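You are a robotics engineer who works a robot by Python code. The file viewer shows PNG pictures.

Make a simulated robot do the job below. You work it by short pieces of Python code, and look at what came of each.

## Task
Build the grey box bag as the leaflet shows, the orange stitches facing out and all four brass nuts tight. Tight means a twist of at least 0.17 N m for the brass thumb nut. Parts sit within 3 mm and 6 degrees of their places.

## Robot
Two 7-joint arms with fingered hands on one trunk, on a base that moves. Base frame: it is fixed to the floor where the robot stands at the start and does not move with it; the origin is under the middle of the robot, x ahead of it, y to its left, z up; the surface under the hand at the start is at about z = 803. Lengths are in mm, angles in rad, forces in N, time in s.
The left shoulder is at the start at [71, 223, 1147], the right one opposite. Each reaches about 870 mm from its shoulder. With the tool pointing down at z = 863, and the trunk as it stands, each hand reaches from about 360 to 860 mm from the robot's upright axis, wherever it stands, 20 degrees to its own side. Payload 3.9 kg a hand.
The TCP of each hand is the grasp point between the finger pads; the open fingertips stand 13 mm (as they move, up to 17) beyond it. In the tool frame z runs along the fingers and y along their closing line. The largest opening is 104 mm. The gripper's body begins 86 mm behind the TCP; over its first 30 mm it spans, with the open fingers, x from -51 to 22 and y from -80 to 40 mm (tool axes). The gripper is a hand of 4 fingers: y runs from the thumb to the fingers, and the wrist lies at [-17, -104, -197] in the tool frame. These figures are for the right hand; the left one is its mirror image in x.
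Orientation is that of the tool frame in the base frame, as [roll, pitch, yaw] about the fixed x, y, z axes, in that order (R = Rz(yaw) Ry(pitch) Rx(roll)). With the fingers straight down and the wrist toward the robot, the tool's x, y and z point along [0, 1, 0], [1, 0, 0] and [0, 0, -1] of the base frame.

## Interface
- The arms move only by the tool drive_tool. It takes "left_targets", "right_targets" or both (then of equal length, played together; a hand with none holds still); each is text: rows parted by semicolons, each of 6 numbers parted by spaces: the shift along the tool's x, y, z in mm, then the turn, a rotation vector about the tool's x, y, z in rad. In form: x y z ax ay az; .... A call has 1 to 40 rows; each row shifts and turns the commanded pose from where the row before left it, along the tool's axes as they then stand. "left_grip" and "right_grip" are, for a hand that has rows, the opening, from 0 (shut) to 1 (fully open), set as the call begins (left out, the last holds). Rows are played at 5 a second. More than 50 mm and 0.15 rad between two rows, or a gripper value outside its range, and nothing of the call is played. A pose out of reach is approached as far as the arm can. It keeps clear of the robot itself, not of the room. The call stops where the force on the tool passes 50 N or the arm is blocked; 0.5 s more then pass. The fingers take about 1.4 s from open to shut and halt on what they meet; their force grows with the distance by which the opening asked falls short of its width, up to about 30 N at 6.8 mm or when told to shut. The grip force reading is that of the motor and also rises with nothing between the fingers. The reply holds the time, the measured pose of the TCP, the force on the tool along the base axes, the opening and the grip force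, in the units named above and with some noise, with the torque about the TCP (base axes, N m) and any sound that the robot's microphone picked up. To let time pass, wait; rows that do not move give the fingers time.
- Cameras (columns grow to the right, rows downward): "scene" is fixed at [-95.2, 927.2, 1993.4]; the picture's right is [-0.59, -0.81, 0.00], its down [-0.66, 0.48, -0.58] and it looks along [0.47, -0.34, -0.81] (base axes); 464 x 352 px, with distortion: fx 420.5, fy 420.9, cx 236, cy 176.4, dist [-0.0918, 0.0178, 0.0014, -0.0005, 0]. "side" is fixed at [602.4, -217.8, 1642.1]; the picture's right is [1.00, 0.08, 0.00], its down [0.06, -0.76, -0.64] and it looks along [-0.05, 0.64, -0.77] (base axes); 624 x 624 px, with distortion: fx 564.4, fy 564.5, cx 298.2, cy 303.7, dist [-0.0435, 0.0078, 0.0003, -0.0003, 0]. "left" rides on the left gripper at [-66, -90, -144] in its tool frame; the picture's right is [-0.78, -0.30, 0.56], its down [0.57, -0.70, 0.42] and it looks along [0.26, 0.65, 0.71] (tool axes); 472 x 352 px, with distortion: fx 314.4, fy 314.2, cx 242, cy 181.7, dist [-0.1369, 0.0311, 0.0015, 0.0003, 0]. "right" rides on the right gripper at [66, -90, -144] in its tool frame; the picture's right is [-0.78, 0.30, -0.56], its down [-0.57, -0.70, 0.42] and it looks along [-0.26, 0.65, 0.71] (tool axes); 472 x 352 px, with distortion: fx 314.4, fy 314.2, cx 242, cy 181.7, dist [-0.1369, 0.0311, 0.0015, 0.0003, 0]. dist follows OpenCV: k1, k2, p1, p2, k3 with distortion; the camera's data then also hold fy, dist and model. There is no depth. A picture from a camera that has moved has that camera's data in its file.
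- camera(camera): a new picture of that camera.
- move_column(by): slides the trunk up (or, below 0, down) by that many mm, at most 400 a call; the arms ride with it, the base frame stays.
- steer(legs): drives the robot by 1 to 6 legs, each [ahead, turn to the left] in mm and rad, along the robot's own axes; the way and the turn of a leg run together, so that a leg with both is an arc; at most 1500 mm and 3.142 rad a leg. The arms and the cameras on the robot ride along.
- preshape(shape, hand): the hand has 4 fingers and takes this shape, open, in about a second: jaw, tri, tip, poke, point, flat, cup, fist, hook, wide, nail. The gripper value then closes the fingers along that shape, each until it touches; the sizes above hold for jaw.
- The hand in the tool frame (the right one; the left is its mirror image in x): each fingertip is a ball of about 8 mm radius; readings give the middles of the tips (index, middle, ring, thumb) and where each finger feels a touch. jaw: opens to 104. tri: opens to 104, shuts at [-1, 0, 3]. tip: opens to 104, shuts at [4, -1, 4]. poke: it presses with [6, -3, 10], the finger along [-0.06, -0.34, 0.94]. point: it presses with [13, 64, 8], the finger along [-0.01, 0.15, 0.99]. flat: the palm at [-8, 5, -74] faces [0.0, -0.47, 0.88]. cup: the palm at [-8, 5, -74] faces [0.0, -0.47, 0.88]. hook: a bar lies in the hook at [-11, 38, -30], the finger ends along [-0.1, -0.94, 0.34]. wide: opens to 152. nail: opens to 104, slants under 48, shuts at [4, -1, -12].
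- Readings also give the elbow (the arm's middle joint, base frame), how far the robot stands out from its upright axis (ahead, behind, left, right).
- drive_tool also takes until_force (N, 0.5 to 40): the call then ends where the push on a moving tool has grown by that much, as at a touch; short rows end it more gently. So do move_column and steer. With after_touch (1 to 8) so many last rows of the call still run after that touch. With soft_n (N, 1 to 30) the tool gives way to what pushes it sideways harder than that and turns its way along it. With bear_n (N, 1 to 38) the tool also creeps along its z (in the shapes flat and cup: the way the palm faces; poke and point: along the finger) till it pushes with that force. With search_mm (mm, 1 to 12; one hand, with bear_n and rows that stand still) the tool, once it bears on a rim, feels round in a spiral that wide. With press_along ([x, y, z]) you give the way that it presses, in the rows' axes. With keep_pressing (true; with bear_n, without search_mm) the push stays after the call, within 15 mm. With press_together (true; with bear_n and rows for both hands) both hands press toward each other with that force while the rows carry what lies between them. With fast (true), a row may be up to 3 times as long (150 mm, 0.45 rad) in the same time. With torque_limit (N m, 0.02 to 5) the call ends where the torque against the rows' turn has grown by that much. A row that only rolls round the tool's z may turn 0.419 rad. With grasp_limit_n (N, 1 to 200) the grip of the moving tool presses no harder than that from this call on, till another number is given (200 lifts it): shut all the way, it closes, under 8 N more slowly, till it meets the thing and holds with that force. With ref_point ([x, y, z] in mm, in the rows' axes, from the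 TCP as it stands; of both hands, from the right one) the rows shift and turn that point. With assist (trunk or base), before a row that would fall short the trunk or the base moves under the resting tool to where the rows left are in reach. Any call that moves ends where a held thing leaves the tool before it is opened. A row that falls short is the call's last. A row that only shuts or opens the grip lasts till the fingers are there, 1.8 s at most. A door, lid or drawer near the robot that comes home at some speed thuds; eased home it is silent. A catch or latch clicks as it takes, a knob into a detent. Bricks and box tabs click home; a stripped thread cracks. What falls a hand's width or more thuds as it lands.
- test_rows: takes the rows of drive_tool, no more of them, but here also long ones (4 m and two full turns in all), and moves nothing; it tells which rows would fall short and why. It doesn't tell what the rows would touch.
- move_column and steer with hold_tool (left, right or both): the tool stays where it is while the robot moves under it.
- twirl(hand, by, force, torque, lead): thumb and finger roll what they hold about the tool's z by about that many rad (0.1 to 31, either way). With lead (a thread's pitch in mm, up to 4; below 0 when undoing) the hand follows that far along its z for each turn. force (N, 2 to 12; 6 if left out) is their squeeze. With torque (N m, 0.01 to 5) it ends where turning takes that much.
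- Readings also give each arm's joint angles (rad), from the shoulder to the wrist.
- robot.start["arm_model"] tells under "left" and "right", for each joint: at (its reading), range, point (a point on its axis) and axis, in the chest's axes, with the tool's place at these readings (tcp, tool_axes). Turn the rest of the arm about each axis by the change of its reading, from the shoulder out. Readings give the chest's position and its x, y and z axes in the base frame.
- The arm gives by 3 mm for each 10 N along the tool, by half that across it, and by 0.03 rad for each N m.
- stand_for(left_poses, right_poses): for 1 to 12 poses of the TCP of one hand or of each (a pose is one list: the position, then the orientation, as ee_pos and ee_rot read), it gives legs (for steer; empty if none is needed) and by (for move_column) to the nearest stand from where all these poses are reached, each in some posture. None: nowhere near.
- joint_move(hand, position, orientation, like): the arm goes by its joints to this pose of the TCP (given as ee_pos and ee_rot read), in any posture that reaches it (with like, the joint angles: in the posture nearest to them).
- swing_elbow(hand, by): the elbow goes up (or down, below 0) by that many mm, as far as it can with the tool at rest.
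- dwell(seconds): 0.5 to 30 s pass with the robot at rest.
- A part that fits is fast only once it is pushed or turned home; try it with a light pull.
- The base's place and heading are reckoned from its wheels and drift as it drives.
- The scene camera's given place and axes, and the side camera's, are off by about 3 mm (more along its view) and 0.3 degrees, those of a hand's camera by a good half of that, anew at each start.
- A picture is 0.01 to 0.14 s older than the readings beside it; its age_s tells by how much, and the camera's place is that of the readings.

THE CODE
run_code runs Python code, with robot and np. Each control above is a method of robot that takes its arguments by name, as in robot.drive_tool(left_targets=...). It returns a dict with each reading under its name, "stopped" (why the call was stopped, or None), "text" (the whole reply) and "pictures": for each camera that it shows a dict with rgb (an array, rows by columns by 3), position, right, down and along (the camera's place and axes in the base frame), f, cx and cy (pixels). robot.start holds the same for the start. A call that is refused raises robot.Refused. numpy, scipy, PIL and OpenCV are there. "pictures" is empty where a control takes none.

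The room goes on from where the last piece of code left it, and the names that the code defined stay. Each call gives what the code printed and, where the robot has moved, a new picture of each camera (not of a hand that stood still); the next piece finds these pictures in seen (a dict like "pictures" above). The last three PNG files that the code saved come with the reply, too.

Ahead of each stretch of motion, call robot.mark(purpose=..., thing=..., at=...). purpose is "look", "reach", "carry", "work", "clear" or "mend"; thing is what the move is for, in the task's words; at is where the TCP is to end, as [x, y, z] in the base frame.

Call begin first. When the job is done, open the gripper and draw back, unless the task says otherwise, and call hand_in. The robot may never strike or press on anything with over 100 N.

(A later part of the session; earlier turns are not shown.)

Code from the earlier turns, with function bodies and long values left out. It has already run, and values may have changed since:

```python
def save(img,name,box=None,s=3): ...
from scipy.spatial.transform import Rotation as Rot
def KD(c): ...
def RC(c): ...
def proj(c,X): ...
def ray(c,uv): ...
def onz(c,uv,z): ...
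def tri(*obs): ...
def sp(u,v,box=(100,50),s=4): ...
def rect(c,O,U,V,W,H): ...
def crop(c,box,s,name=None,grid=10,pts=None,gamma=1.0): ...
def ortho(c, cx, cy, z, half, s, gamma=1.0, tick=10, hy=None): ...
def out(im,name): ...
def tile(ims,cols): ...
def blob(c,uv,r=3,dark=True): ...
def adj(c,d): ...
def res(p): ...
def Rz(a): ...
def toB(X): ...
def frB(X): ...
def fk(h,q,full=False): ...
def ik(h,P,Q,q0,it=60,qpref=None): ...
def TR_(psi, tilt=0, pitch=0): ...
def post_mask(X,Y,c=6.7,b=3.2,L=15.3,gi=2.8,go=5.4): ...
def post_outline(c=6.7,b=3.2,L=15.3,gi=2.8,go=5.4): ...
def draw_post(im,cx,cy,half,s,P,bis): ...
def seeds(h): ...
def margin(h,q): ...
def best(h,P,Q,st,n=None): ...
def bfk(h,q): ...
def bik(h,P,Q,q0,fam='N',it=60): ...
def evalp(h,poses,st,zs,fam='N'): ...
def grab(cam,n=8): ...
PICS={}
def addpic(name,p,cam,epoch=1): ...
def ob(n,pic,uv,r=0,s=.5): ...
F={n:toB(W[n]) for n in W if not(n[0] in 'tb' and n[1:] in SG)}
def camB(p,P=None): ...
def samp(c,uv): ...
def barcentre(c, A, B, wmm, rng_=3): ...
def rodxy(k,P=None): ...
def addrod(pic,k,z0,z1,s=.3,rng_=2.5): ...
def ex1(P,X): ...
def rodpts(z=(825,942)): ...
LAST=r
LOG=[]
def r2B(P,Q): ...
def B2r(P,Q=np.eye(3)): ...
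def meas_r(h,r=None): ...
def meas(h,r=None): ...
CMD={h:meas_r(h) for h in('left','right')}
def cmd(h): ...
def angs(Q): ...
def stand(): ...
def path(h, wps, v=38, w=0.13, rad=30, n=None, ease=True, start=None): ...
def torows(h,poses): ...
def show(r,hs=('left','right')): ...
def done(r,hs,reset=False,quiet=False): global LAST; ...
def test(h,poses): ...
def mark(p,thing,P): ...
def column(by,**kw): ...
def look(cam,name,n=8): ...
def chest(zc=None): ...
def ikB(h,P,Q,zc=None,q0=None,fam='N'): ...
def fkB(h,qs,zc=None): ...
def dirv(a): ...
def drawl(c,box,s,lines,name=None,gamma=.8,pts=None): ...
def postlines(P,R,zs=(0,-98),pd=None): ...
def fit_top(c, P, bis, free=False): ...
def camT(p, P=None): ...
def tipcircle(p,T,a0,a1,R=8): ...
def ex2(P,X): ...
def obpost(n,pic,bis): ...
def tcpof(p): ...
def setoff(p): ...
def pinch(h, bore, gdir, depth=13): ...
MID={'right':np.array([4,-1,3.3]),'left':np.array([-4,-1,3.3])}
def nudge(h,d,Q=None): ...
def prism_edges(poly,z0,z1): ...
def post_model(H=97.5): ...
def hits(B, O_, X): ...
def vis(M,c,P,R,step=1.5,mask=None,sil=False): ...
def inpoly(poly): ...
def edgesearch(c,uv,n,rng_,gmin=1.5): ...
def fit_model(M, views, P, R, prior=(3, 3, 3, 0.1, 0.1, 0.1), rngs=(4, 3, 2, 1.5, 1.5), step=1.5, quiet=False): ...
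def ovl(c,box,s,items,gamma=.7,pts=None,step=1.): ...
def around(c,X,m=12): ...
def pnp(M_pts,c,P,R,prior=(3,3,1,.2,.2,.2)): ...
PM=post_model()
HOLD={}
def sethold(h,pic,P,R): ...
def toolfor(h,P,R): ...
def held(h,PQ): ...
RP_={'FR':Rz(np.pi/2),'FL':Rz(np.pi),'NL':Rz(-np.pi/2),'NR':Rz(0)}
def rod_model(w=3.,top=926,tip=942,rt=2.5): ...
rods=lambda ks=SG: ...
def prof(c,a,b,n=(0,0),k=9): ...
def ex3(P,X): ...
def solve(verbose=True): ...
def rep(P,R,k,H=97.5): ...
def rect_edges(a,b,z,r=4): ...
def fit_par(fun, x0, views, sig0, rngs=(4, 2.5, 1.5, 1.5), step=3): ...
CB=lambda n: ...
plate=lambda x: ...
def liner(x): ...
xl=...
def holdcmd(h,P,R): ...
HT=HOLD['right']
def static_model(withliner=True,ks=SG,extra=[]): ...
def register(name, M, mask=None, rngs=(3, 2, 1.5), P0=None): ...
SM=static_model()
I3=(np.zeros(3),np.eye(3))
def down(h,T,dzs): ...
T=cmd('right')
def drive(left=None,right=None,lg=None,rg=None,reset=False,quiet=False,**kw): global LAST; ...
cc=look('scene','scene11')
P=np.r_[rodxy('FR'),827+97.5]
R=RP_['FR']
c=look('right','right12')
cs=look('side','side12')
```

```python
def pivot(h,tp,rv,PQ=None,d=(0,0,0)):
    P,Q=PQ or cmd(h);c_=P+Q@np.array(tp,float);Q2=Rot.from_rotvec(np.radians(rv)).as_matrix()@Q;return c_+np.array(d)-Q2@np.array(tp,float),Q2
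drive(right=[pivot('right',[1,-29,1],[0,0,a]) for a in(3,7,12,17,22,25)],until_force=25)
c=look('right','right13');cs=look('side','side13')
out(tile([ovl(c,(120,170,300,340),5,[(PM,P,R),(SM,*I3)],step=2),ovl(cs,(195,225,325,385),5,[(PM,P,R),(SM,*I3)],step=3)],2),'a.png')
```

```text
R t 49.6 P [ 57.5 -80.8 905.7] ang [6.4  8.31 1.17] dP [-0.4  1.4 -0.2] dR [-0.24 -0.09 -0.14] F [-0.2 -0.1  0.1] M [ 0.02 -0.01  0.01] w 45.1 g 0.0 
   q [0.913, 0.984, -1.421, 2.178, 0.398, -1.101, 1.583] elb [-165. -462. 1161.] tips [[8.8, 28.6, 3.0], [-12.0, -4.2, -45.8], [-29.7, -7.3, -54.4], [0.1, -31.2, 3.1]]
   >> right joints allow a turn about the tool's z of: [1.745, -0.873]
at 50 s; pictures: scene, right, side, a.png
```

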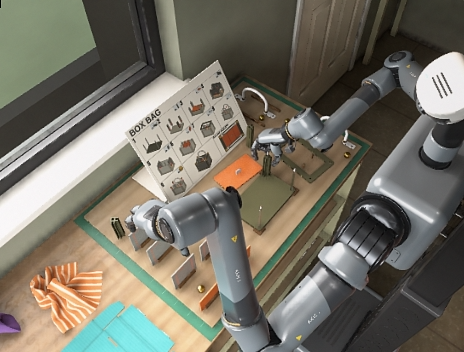

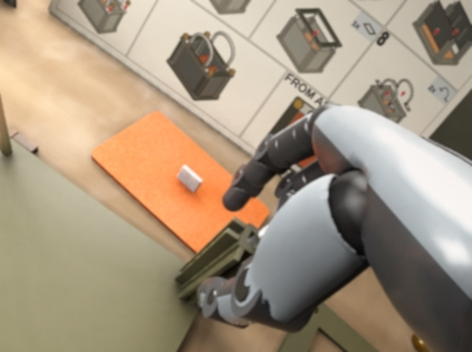

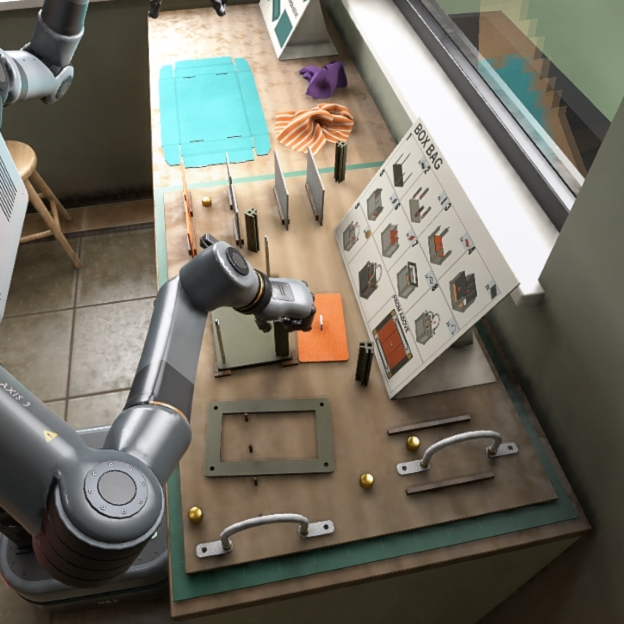

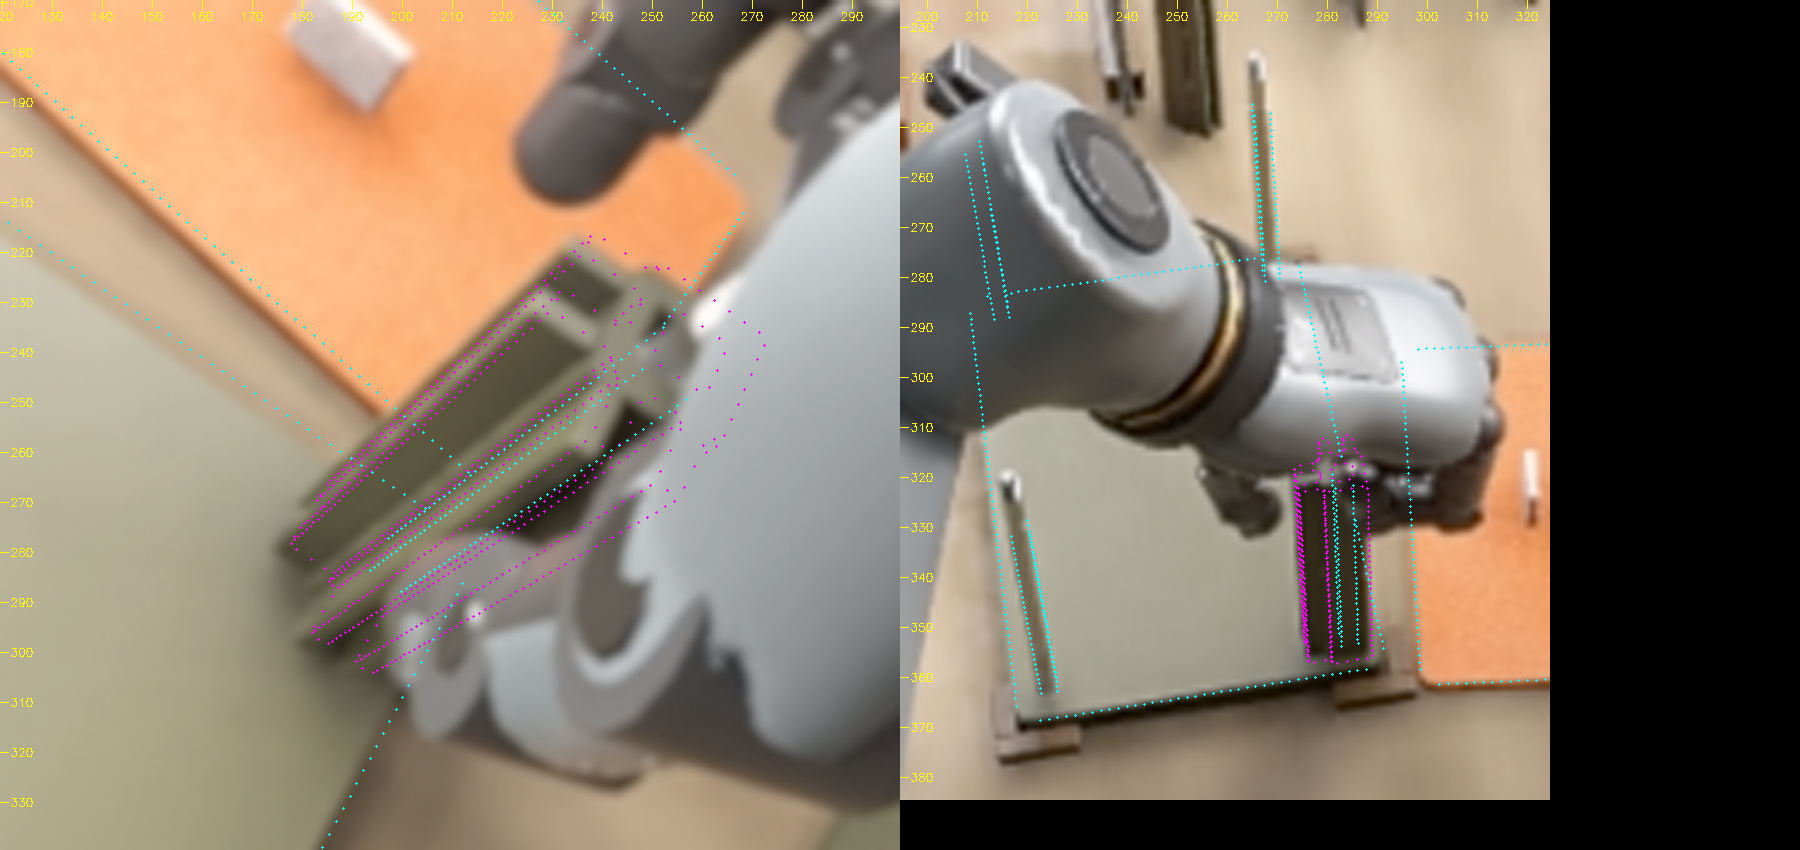

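```python
gC=209-45
Q=TR_(gC-180-13,2);Pg=pinch('right',F['pC'],gC)-Q@MID['right']
P0,Q0=cmd('right')
mark('clear','corner post',P0+[0,0,70])
mark('reach','corner post',Pg)
ps=path('right',[(P0+[-1,0,72],Q0),(Pg+[0,0,62],Q),(Pg,Q)],v=26,rad=[22,25,0]);test('right',ps)
drive(right=ps,rg=.40)
c=look('right','right14');cs=look('side','side14',12);cc=look('scene','scene14')
x=fit_top(c,F['pC'],209);print(x);setoff(PICS['right14'])
out(ovl(c,(120,170,300,340),6,[(PM,np.r_[x[:2],F['pC'][2]],Rz(np.radians(x[2]-45)))],step=2),'a.png')
out(ovl(cs,(195,225,325,385),7,[(PM,P,R),(SM,*I3)],step=3),'b.png')
```

```text
every row is in reach
right fingertips at the last pose, as now bent (base frame): [[689.0, 316.0, 899.0], [652.0, 302.0, 948.0], [645.0, 284.0, 956.0], [629.0, 320.0, 900.0]]
R t 52.8 P [ 177.  -159.8  903.6] ang [-28.89   2.23   0.09] dP [ 1.5 -0.6 -0.2] dR [ 0.25 -0.03  0.11] F [-0.6  0.4  0.7] M [-0.    0.02  0.01] w 42.4 g 0.0 
   q [1.037, 0.815, -1.382, 1.78, 0.553, -1.395, 1.852] elb [-123. -411. 1166.] tips [[8.8, 28.6, 3.0], [-12.0, -4.2, -45.8], [-29.7, -7.3, -54.4], [-0.5, -30.2, 2.5]]
   >> right joints allow a turn about the tool's z of: [1.745, -1.222]
[ 181.05 -154.08  211.81]
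right tcp [ 175.85 -159.39  902.81] [-28.92   2.19   0.11] off [ 0.41 -0.19 -1.03] ee [ 1.51 -0.65 -0.24]
at 53 s; pictures: scene, right, side, a.png, b.png
```

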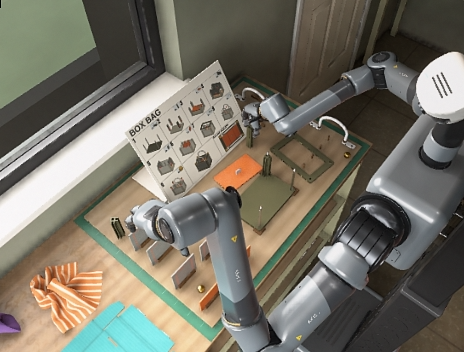

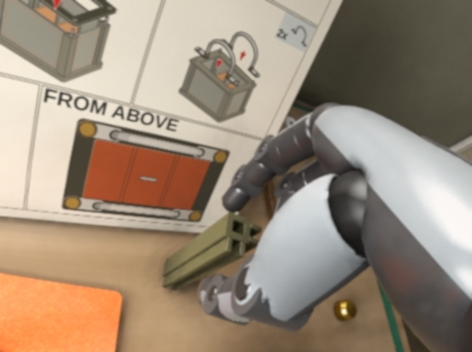

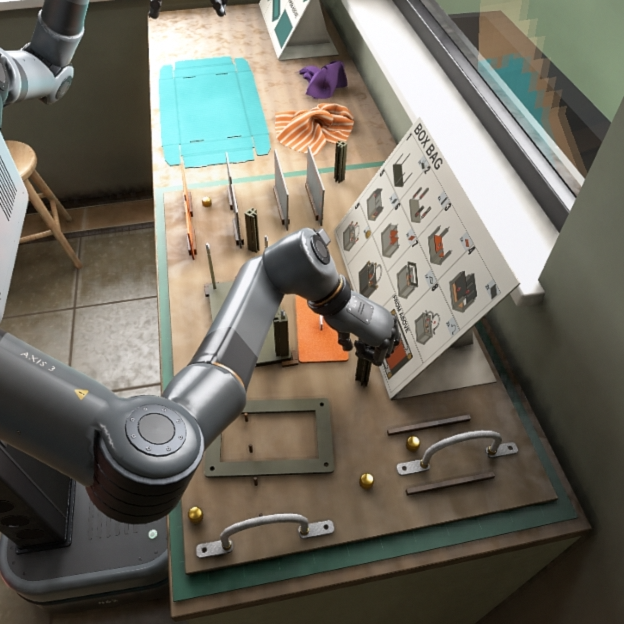

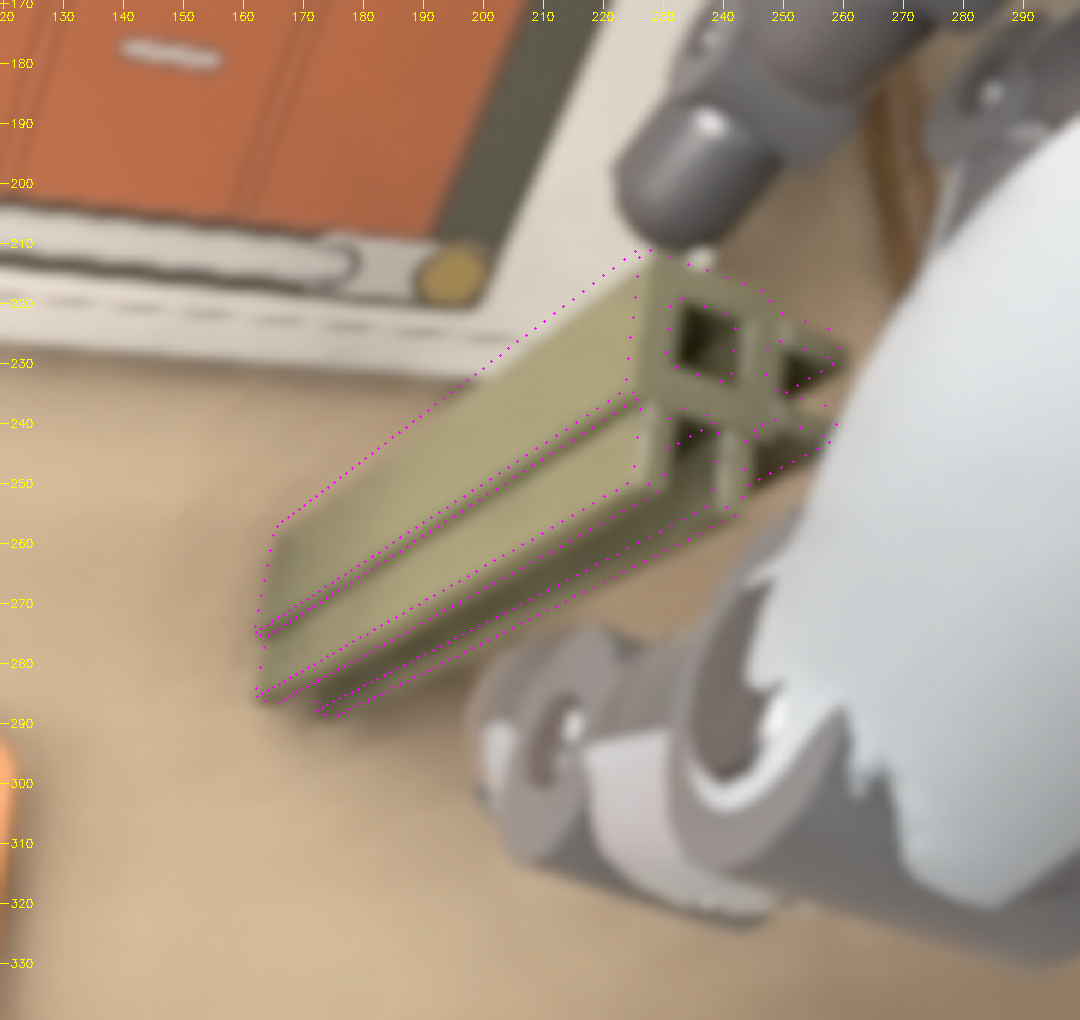

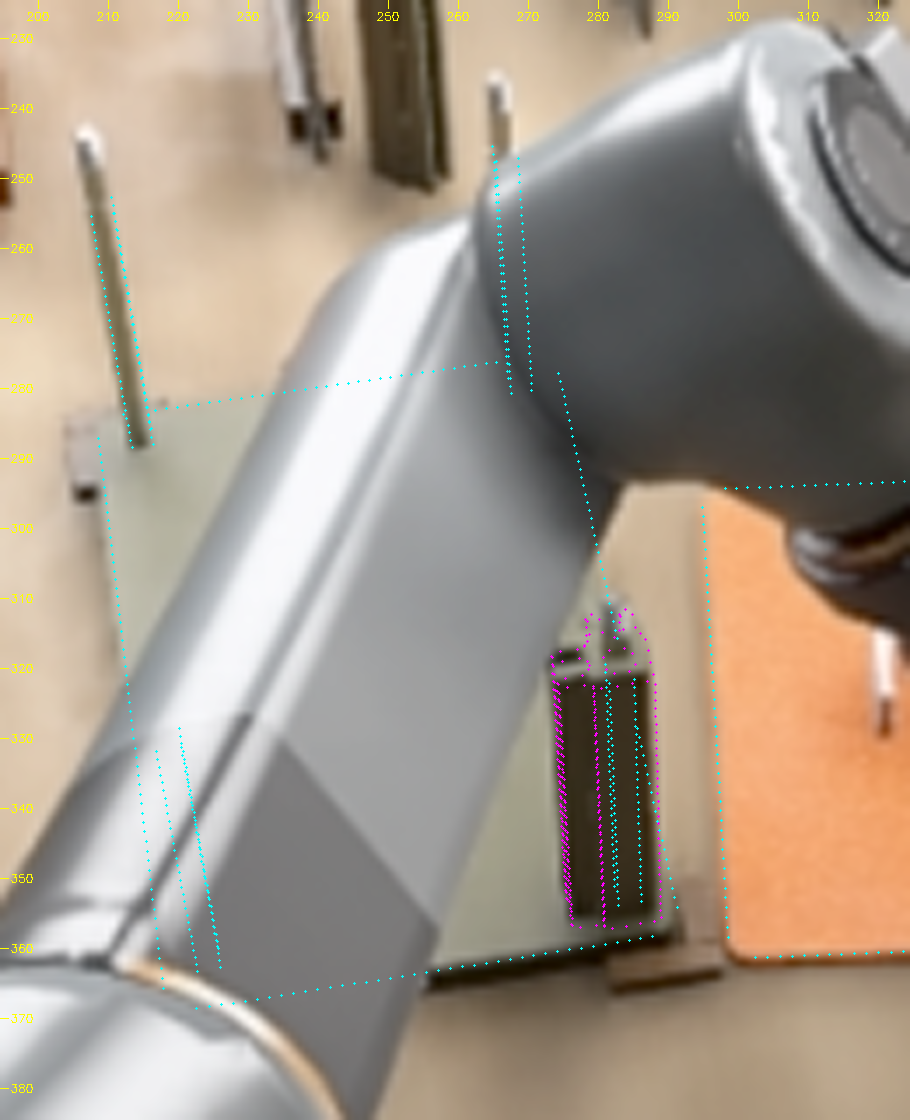

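```python
thumbR=inpoly([(196,285),(203,277),(222,271),(236,276),(243,258),(256,245),(262,226),(280,195),(300,175),(472,130),(472,352),(200,330)])
c=CB('right14')
P,R=fit_model(PM,[(c,lambda uv,X:~thumbR(uv),False,1)],F['pC']+[0.5,1,0],Rz(np.radians(209-45)),prior=(2,2,.3,.002,.002,.05),rngs=(2.5,1.5,1.5))
print(P,np.degrees(Rot.from_matrix(R).as_euler('xyz')))
im1=ovl(c,(150,195,280,305),6,[(PM,P,R)],step=2)
Pt,Qt=tcpof(PICS['right14']);g=np.degrees(Rot.from_matrix(R).as_euler('xyz'))[2]
d=pinch('right',P,g)-Qt@MID['right']-Pt;print(d);d[2]=0
p1=nudge('right',d)
if np.linalg.norm(d)>1:drive(right=[p1],quiet=True)
drive(right=[cmd('right')],rg=0,grasp_limit_n=6)
c=look('right','right15');cs=look('side','side15')
out(tile([im1,ovl(c,(150,195,280,305),6,[(PM,P,R)],step=2),ovl(cs,(345,335,385,395),11,[(PM,P,R)],step=3)],3),'a.png')
```

```text
fit dx [-0.21  0.13 -0.03] drot [0.4  0.15 0.9 ] med [0.39] sd [0.11 0.18 0.17 0.22 0.15 0.41]
[ 180.46 -155.02  913.66] [ -0.34  -0.25 164.9 ]
[-0.13  1.25  0.99]
R t 54.8 P [ 175.6 -159.   902.2] ang [-28.89   2.23   0.09] dP [ 0.3 -1.  -1.6] dR [ 0.25 -0.03  0.11] F [ 0.8 -0.3 -0.4] M [-0.03 -0.    0.  ] w 20.7 g 6.5 
   q [1.037, 0.812, -1.382, 1.78, 0.552, -1.396, 1.854] elb [-123. -413. 1164.] tips [[7.6, 12.6, 3.3], [-10.7, -4.3, -48.0], [-30.4, -7.1, -55.6], [0.2, -18.3, 1.9]]
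   >> left_mean force: [0.11, 0.07, 0.15]
   >> right_mean force: [-0.02, -0.11, 0.11]
   >> right_touch: [[7.2, 7.4, 4.0], -, -, [0.6, -16.0, 1.6]]
   >> right joints allow a turn about the tool's z of: [1.745, -1.222]
at 55 s; pictures: scene, right, side
```

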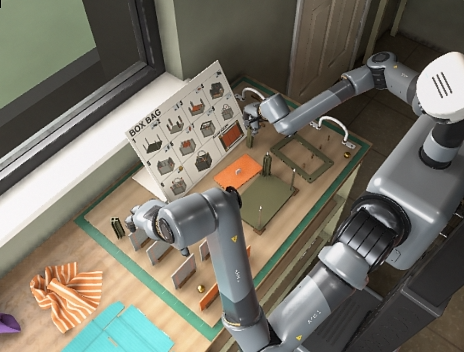

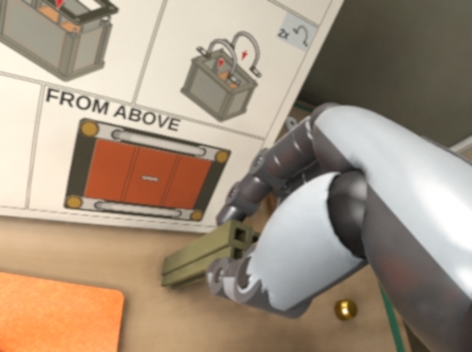

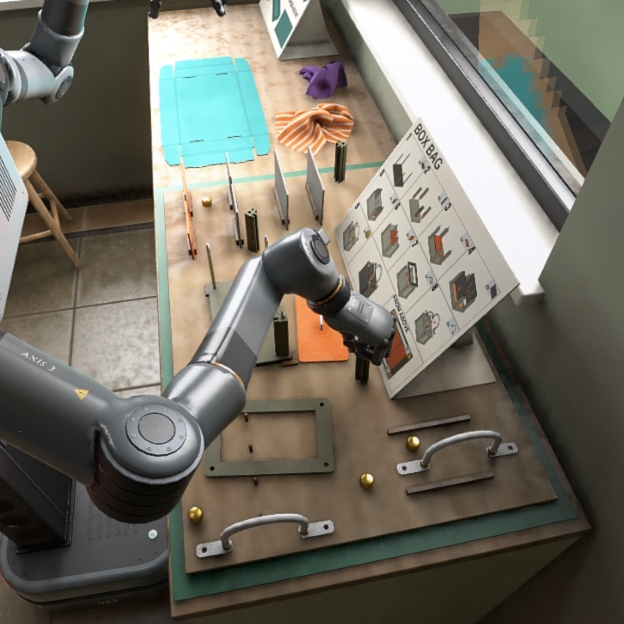

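```python
thumbR2=inpoly([(204,272),(210,261),(228,255),(246,256),(255,245),(262,222),(280,195),(300,175),(472,130),(472,352),(205,320)])
c=CB('right15');cs=CB('side15')
P,R=pnp([(c,(0,0,0),(237.5,233.3))],c,P,R,(3,3,.3,.001,.001,.001))
ms=inpoly([(350,365),(375,365),(375,390),(350,390)])
P,R=fit_model(PM,[(c,lambda uv,X:~thumbR2(uv),False,1),(cs,lambda uv,X:ms(uv),True,1)],P,R,prior=(2,2,.5,.05,.05,.08),rngs=(4,3,2,1.5,1.5))
print(P,np.degrees(Rot.from_matrix(R).as_euler('xyz')),P+R@[0,0,-97.5])
out(tile([ovl(c,(150,195,280,305),6,[(PM,P,R)],step=2),ovl(cs,(345,335,385,395),11,[(PM,P,R)],step=3)],2),'a.png')
sethold('right','right15',P,R)
```

```text
fit dx [-0.99 -1.52 -0.07] drot [ 1.17 -2.99  1.4 ] med [0.49, 0.13] sd [0.18 0.26 0.33 0.19 0.14 0.55]
[ 175.22 -155.88  913.56] [ -2.22   2.35 166.27] [ 180.   -153.15  816.22]
hold [  3.97  -1.92 -11.3 ] [ 179.97   -1.99 -105.26]
at 55 s; pictures: a.png
```

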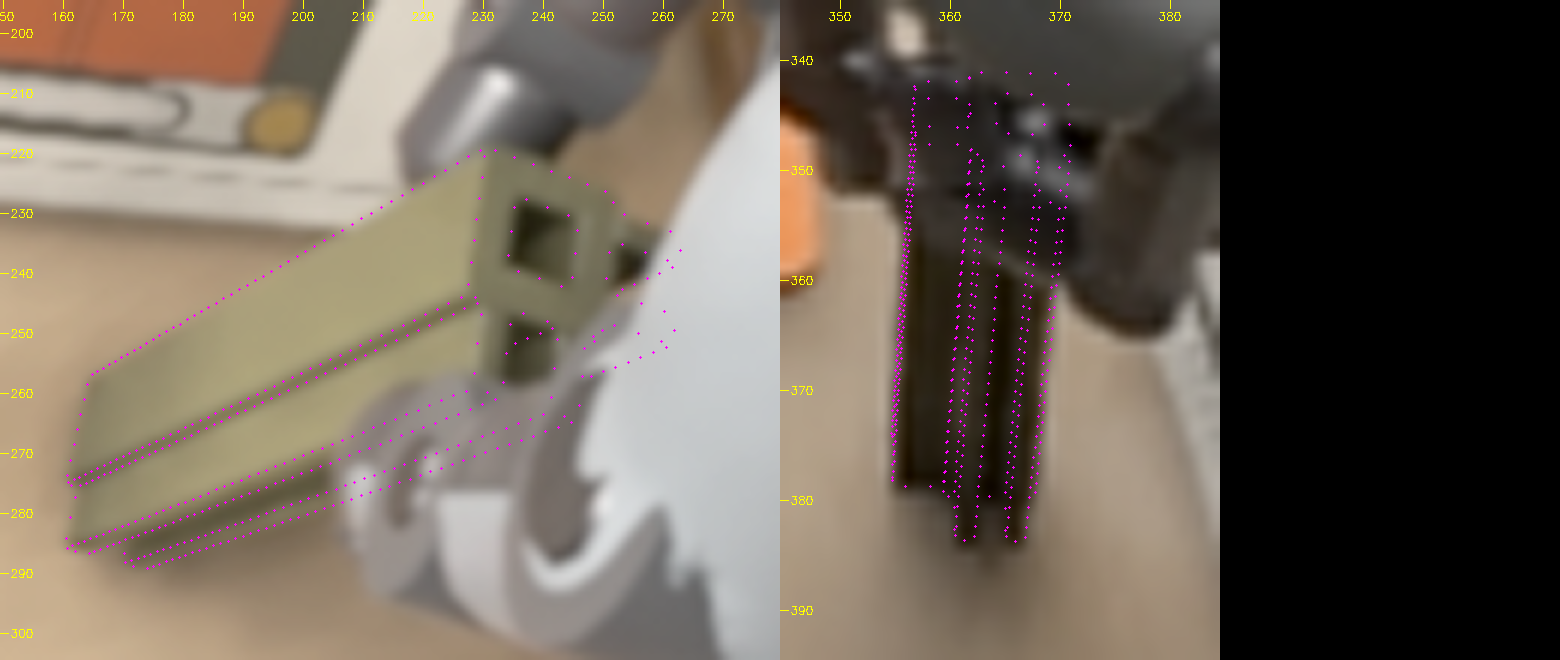

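```python
BP=np.array([-1.1,1.2,0.])
def rodnow(k): return (Rz(np.radians(BP[2]))@np.r_[rodxy(k),0])[:2]+BP[:2]
def plate_pose(): return np.r_[BP[:2],0],Rz(np.radians(BP[2]))
T1=toolfor('right',np.r_[rodnow('FL'),952+97.5],RP_['FL']);print(T1[0],angs(T1[1]))
P0,Q0=cmd('right')
mark('carry','corner post',toolfor('right',np.r_[rodnow('FL'),924.5],RP_['FL'])[0])
ps=path('right',[(P0+[-3,0,60],Q0),((130,-60,1062),None),(T1[0]+[8,-15,22],T1[1]),T1],v=30,rad=[30,50,16,0]);test('right',ps)
drive(right=ps)
c=look('right','right16');cs=look('side','side16');cc=look('scene','scene16')
P,R=held('right',tcpof(PICS['right16']))
PL=static_model(False,['FL','NL','NR']);LM=dict(B=[],E=liner(xl));pFR=(PM,np.r_[rodnow('FR'),924.5],RP_['FR'])
out(ovl(c,(100,170,330,352),6,[(PM,P,R),(PL,*plate_pose()),(LM,*I3)],step=2),'a.png')
out(tile([ovl(cs,(195,170,320,385),5,[(PM,P,R),(PL,*plate_pose()),pFR],step=3),ovl(cc,(205,130,310,240),9,[(PM,P,R),(PL,*plate_pose()),pFR],step=4)],2),'b.png')
```

```text
[  52.07   84.63 1038.18] [-15.27  -0.55   1.91]
every row is in reach
right fingertips at the last pose, as now bent (base frame): [[488.0, 523.0, 1034.0], [473.0, 504.0, 1086.0], [470.0, 485.0, 1094.0], [456.0, 515.0, 1036.0]]
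R t 58.2 P [  54.8   85.5 1035.9] ang [-15.22  -0.75   1.64] dP [ 2.7  0.9 -2.3] dR [-0.26 -0.21  0.05] F [-1.1 -0.5 -0.3] M [ 0.02 -0.01 -0.02] w 15.6 g 5.7 
   q [1.412, 0.333, -1.342, 1.847, 0.855, -1.803, 1.962] elb [ -62. -256. 1223.] tips [[8.3, 12.0, 3.4], [-11.7, -3.2, -56.7], [-30.5, -5.3, -65.2], [-1.4, -19.3, 3.1]]
   >> right_touch: [[6.4, 6.9, 3.5], -, -, [1.0, -15.2, 2.6]]
   >> right joints allow a turn about the tool's z of: [1.222, -3.665]
at 58 s; pictures: scene, right, side, a.png, b.png
```

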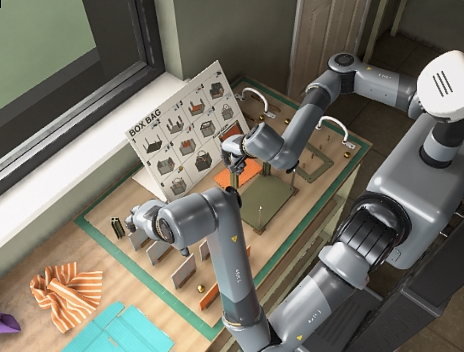

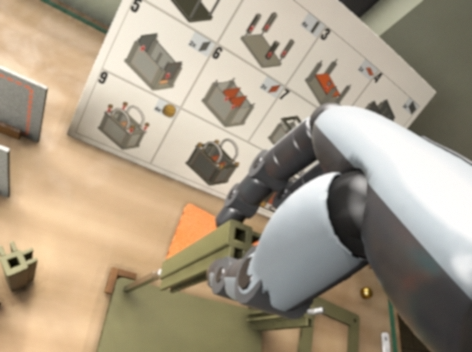

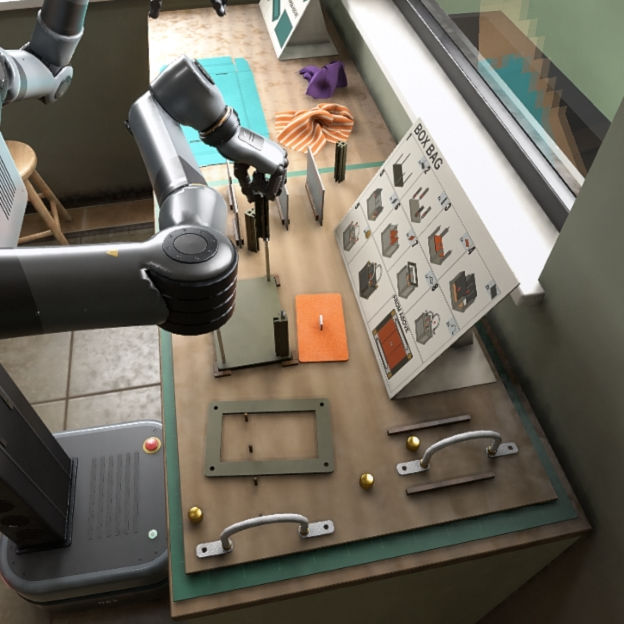

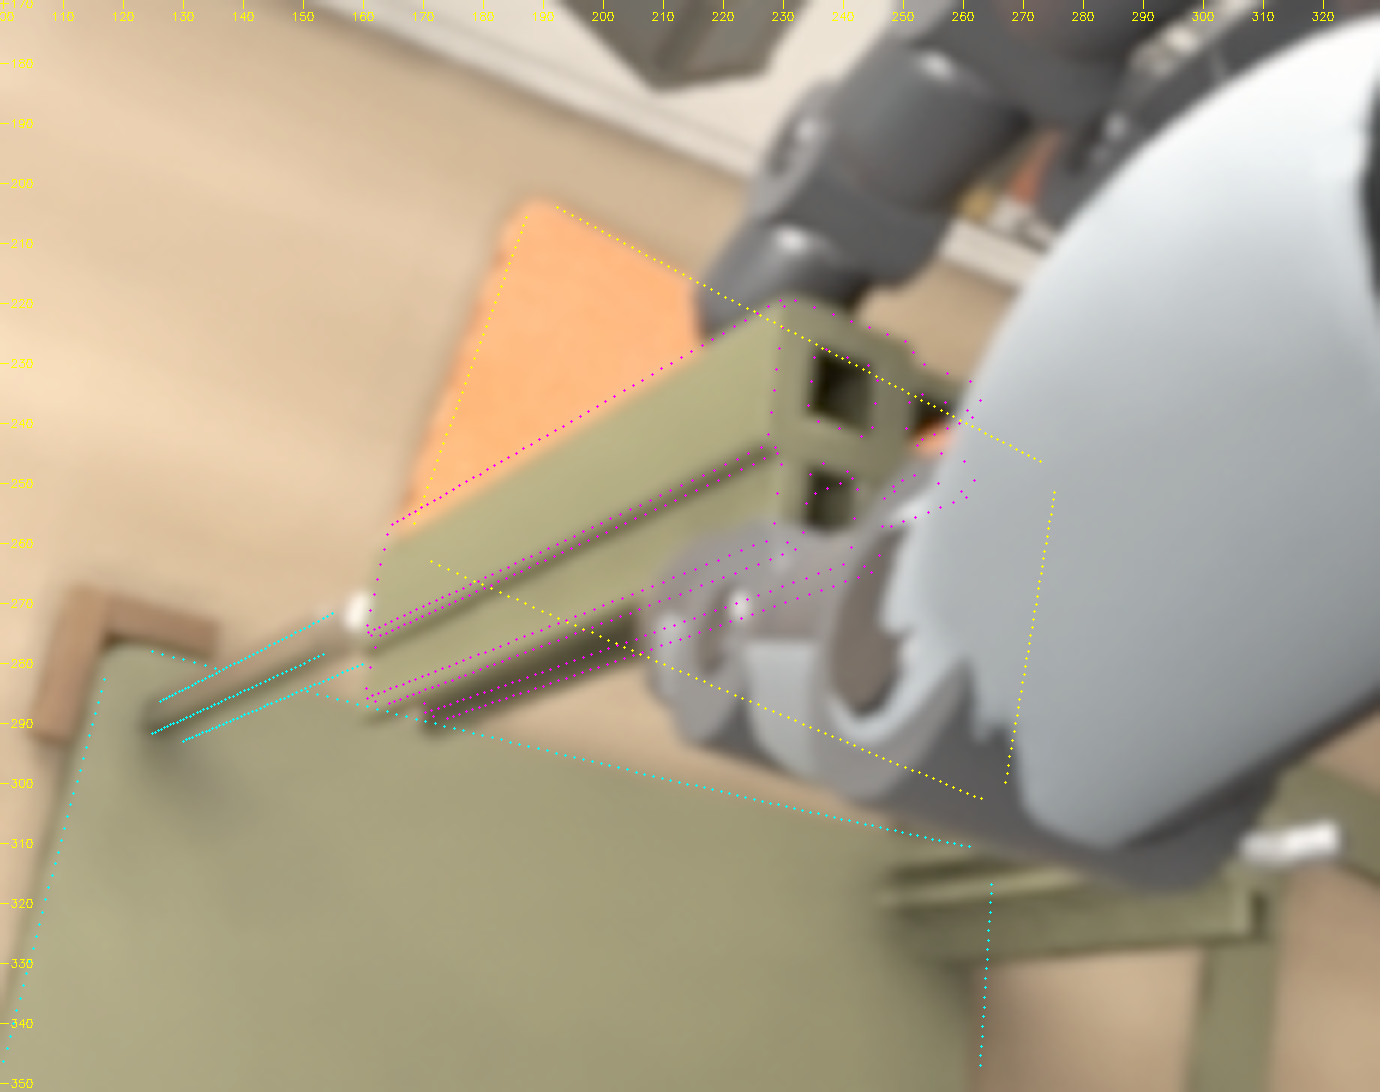

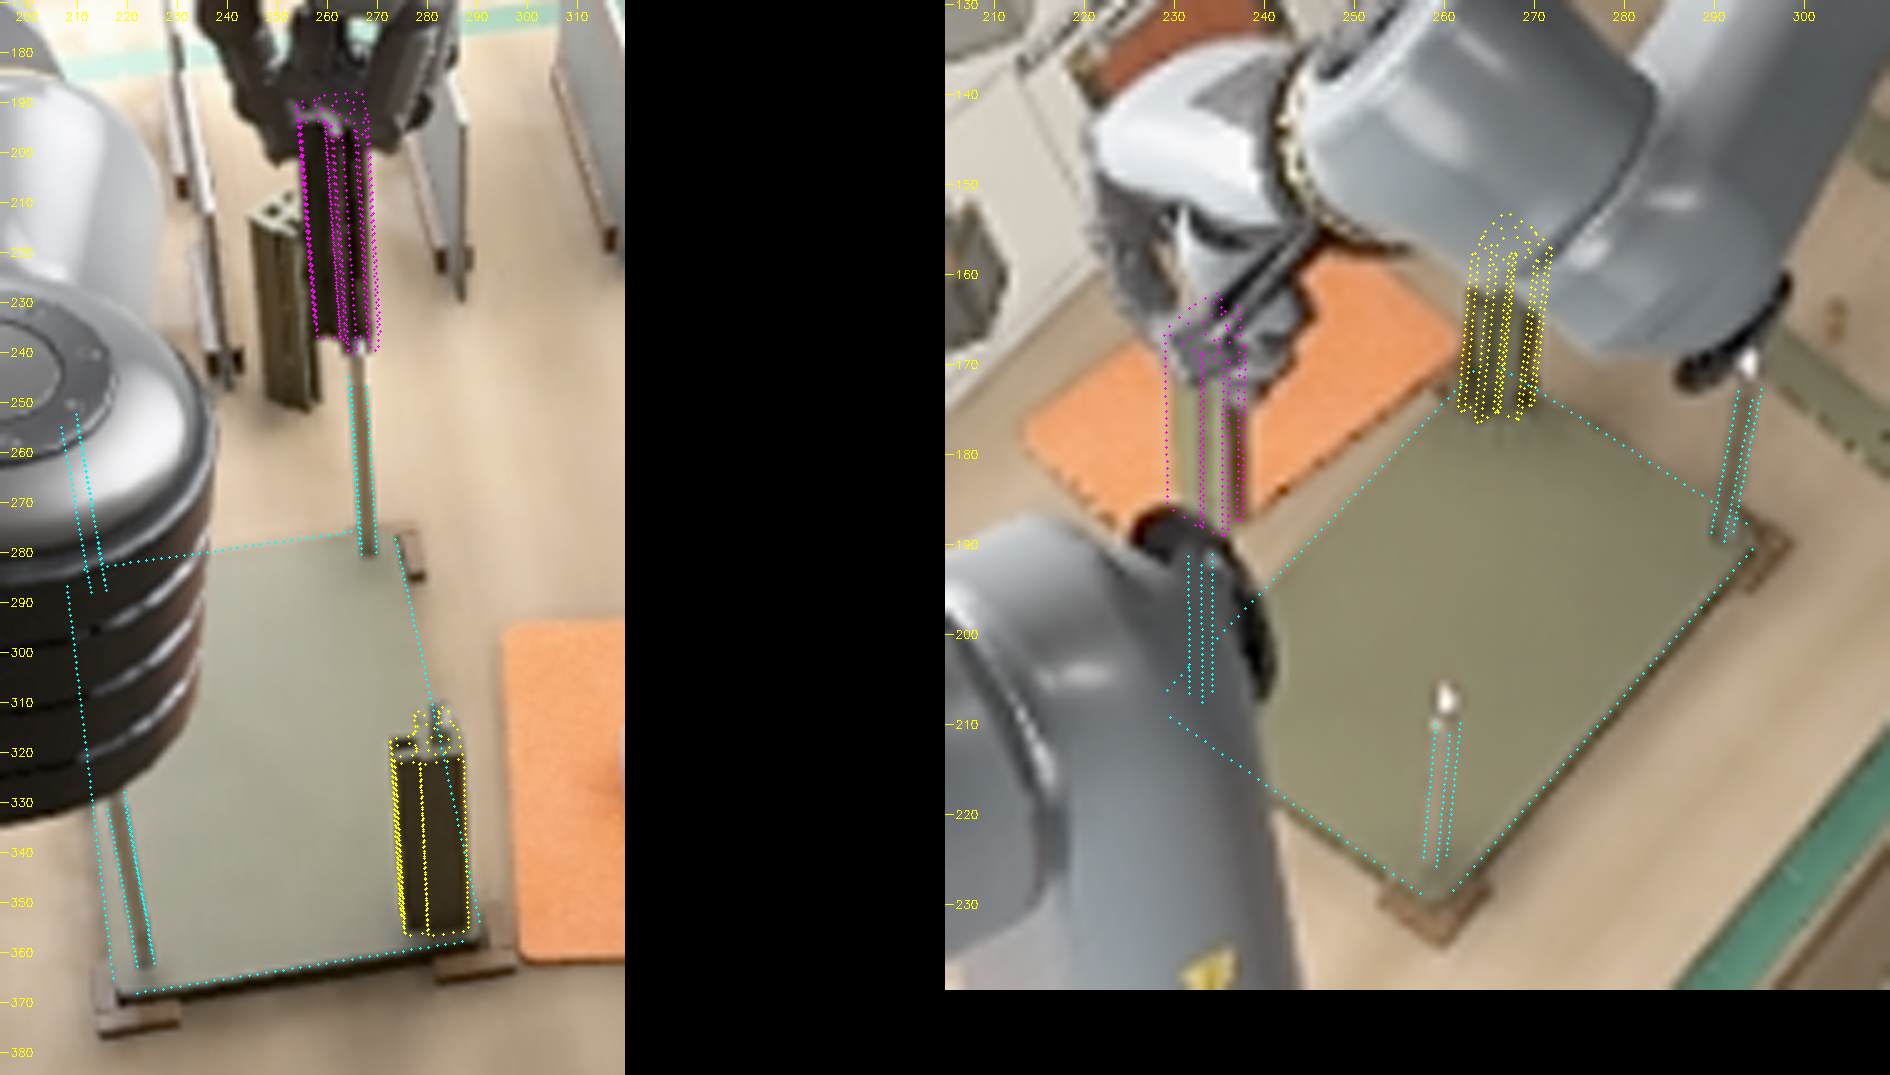

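```python
def moved(M,P,R): return dict(B=np.array([(R@lo+P,R@hi+P) for lo,hi in M['B']]).reshape(-1,2,3),E=[(R@a+P,R@b+P) for a,b in M['E']])
def merge(*Ms): return dict(B=np.concatenate([np.array(M['B']).reshape(-1,2,3) for M in Ms]),E=sum([list(M['E']) for M in Ms],[]))
def fit_plate(M,views):
    global BP
    P,R=fit_model(M,views,*plate_pose(),prior=(2,2,.02,1e-4,1e-4,.02),rngs=(2,1.5,1.5),step=3);BP=np.r_[P[:2],np.degrees(Rot.from_matrix(R).as_rotvec()[2])];print('BP',BP)
def rep(P,R,k,H=97.5):
    b=P+R@[0,0,-H];print('top',P,'bottom',b,'off rod',b[:2]-rodnow(k),'rot err',np.degrees(Rot.from_matrix(R@RP_[k].T).as_rotvec()))
cs=CB('side16');cc=CB('scene16')
fit_plate(PL,[(cs,lambda uv,X:((uv[:,0]>240)|(uv[:,1]>336))&~((uv[:,0]>272)&(uv[:,1]>308)&(uv[:,1]<357)),False,1),(cc,lambda uv,X:(uv[:,0]>243)&(uv[:,1]>178),False,.5)])
handR2=inpoly([(155,258),(213,222),(228,180),(270,130),(330,95),(472,130),(472,352),(240,352),(240,305),(205,290),(170,297),(155,292)])
c=register('right16',merge(moved(PL,*plate_pose()),LM),lambda uv,X:~handR2(uv),rngs=(4,3,2,1.5))
P,R=held('right',tcpof(PICS['right16']))
P,R=fit_model(PM,[(c,lambda uv,X:~thumbR2(uv),False,1),(cs,lambda uv,X:(X[:,2]<-25)&~((uv[:,0]<260)&(uv[:,1]>206)),False,1.5),(cc,lambda uv,X:(X[:,2]<-35)&(uv[:,1]<185),True,.7)],P,R,rngs=(3,2,1.5,1.5),prior=(1.5,1.5,1.5,.05,.05,.05));rep(P,R,'FL')
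bx=[P,np.r_[rodnow('FL'),880]]
out(tile([ovl(c,(105,195,275,315),6,[(PM,P,R),(PL,*plate_pose()),(LM,*I3)],step=2),ovl(cs,around(cs,bx,14),8,[(PM,P,R),(PL,*plate_pose())],step=3)],2)[:,:1400],'a.png')
```

```text
fit dx [ 0.13 -0.23 -0.  ] drot [0.   0.   0.04] med [0.14, 0.27] sd [0.14 0.29 0.01 0.   0.   0.09]
BP [-0.97  0.97  0.04]
reg right16 [-0.58 -0.64  3.31 -0.03 -0.   -0.31] n 216 med 0.22
fit dx [ 0.51 -0.6  -1.23] drot [-0.57  1.15  0.41] med [0.36, 0.28, 0.48] sd [0.22 0.28 0.48 0.26 0.2  0.45]
top [  52.     87.47 1049.2 ] bottom [ 50.29  86.22 951.73] off rod [-1.43 -2.55] rot err [-0.73  1.   -0.01]
at 58 s; pictures: a.png
```

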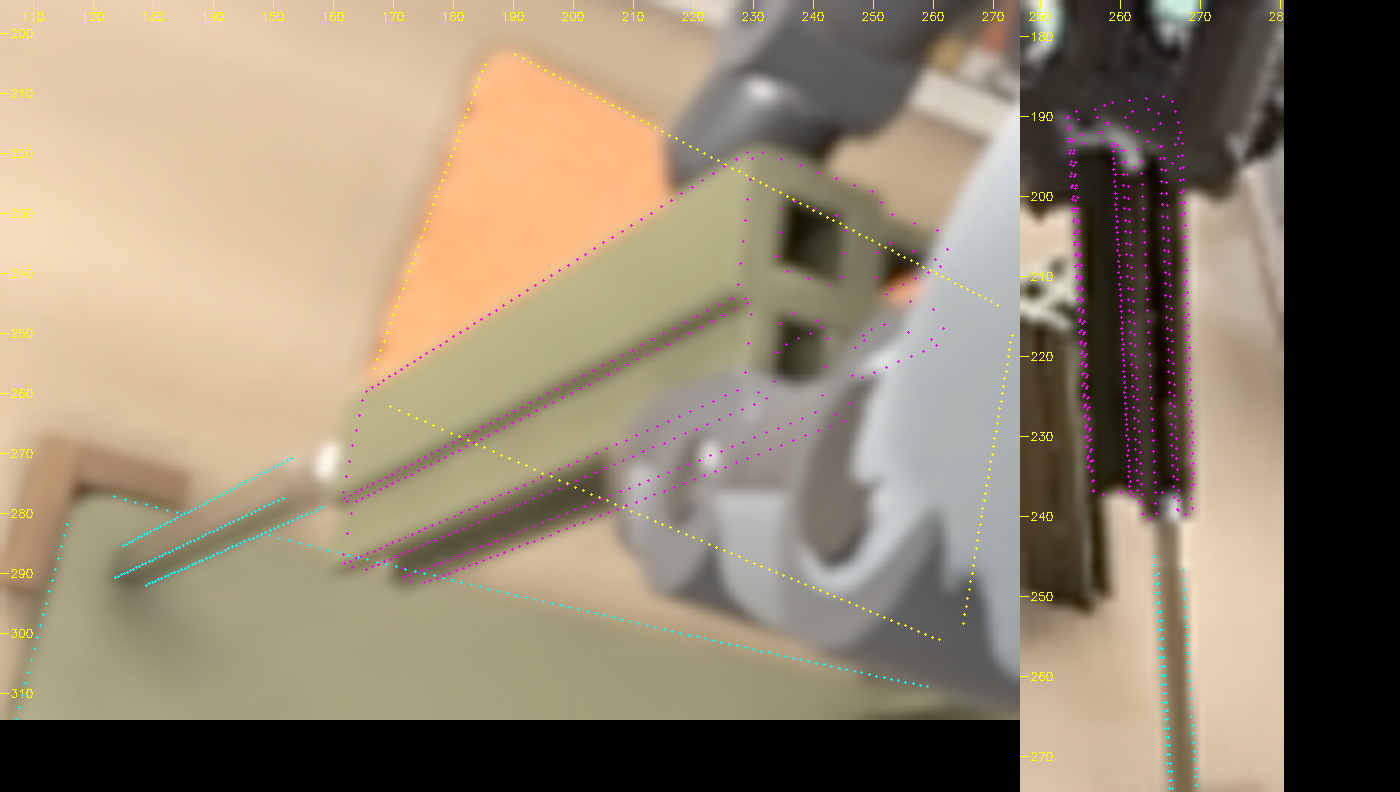

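```python
def hover_check(h,tag,k,static,mhand,mpost,mside,mscene=None,box=None):
    c=look(h,h+tag);cs=look('side','side'+tag);cc=look('scene','scene'+tag)
    c=register(h+tag,static,mhand,rngs=(4,3,2,1.5))
    HOLD[h]=HT[h];P,R=held(h,tcpof(PICS[h+tag]))
    V=[(c,mpost,False,1)]+([(cs,mside,False,1.5)] if mside else [])+([(cc,mscene,True,.7)] if mscene else [])
    P,R=fit_model(PM,V,P,R,rngs=(3,2,1.5,1.5),prior=(1.,1.,1.,.05,.05,.05));rep(P,R,k)
    sethold(h,h+tag,P,R);HT[h]=HOLD[h];holdcmd(h,P,R)
    bx=[P,np.r_[rodnow(k),880]]
    out(tile([ovl(c,box or around(c,[P,np.r_[rodnow(k),827]],25),5,[(PM,P,R),(static,*I3)],step=2),ovl(cs,around(cs,bx,14),7,[(PM,P,R),(static,*I3)],step=3)],2)[:,:1400],'a.png')
    return P,R
sethold('right','right16',P,R);HT={'right':HOLD['right']};holdcmd('right',P,R)
T=toolfor('right',np.r_[rodnow('FL'),948+97.5],RP_['FL'])
drive(right=path('right',[T],n=2,ease=False)+[T])
P,R=hover_check('right','17','FL',merge(moved(PL,*plate_pose()),LM),lambda uv,X:~handR2(uv),lambda uv,X:~thumbR2(uv),lambda uv,X:(X[:,2]<-25)&~((uv[:,0]<260)&(uv[:,1]>206)),lambda uv,X:(X[:,2]<-35)&(uv[:,1]<185))
```

```text
hold [  3.54  -1.23 -10.08] [-179.44   -0.84 -105.66]
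R t 59.0 P [  53.1   85.7 1033.5] ang [-15.25   0.29   1.24] dP [ 1.1 -0.4 -0.9] dR [-0.1   0.13 -0.02] F [ 0.5 -0.7  0. ] M [-0.01  0.    0.  ] w 15.3 g 6.6 
   q [1.405, 0.335, -1.353, 1.855, 0.833, -1.792, 1.977] elb [ -62. -256. 1216.] tips [[8.3, 12.0, 3.4], [-11.7, -3.2, -56.7], [-30.5, -5.3, -65.2], [0.6, -18.5, 2.5]]
   >> right_touch: [[7.2, 6.6, 3.3], -, -, [1.7, -15.5, 2.7]]
   >> right joints allow a turn about the tool's z of: [1.222, -3.84]
reg right17 [ 0.02 -0.13  0.26 -0.02 -0.19 -0.24] n 196 med 0.22
fit dx [-0.11  0.11  0.03] drot [ 0.15 -0.29 -0.51] med [0.39, 0.3, 0.27] sd [0.18 0.22 0.34 0.24 0.17 0.46]
top [  50.81   88.59 1044.06] bottom [ 51.18  88.66 946.56] off rod [-0.54 -0.11] rot err [ 0.04 -0.22 -0.48]
hold [  3.62  -1.36 -10.11] [-179.6    -1.13 -105.16]
at 59 s; pictures: scene, right, side, a.png
```

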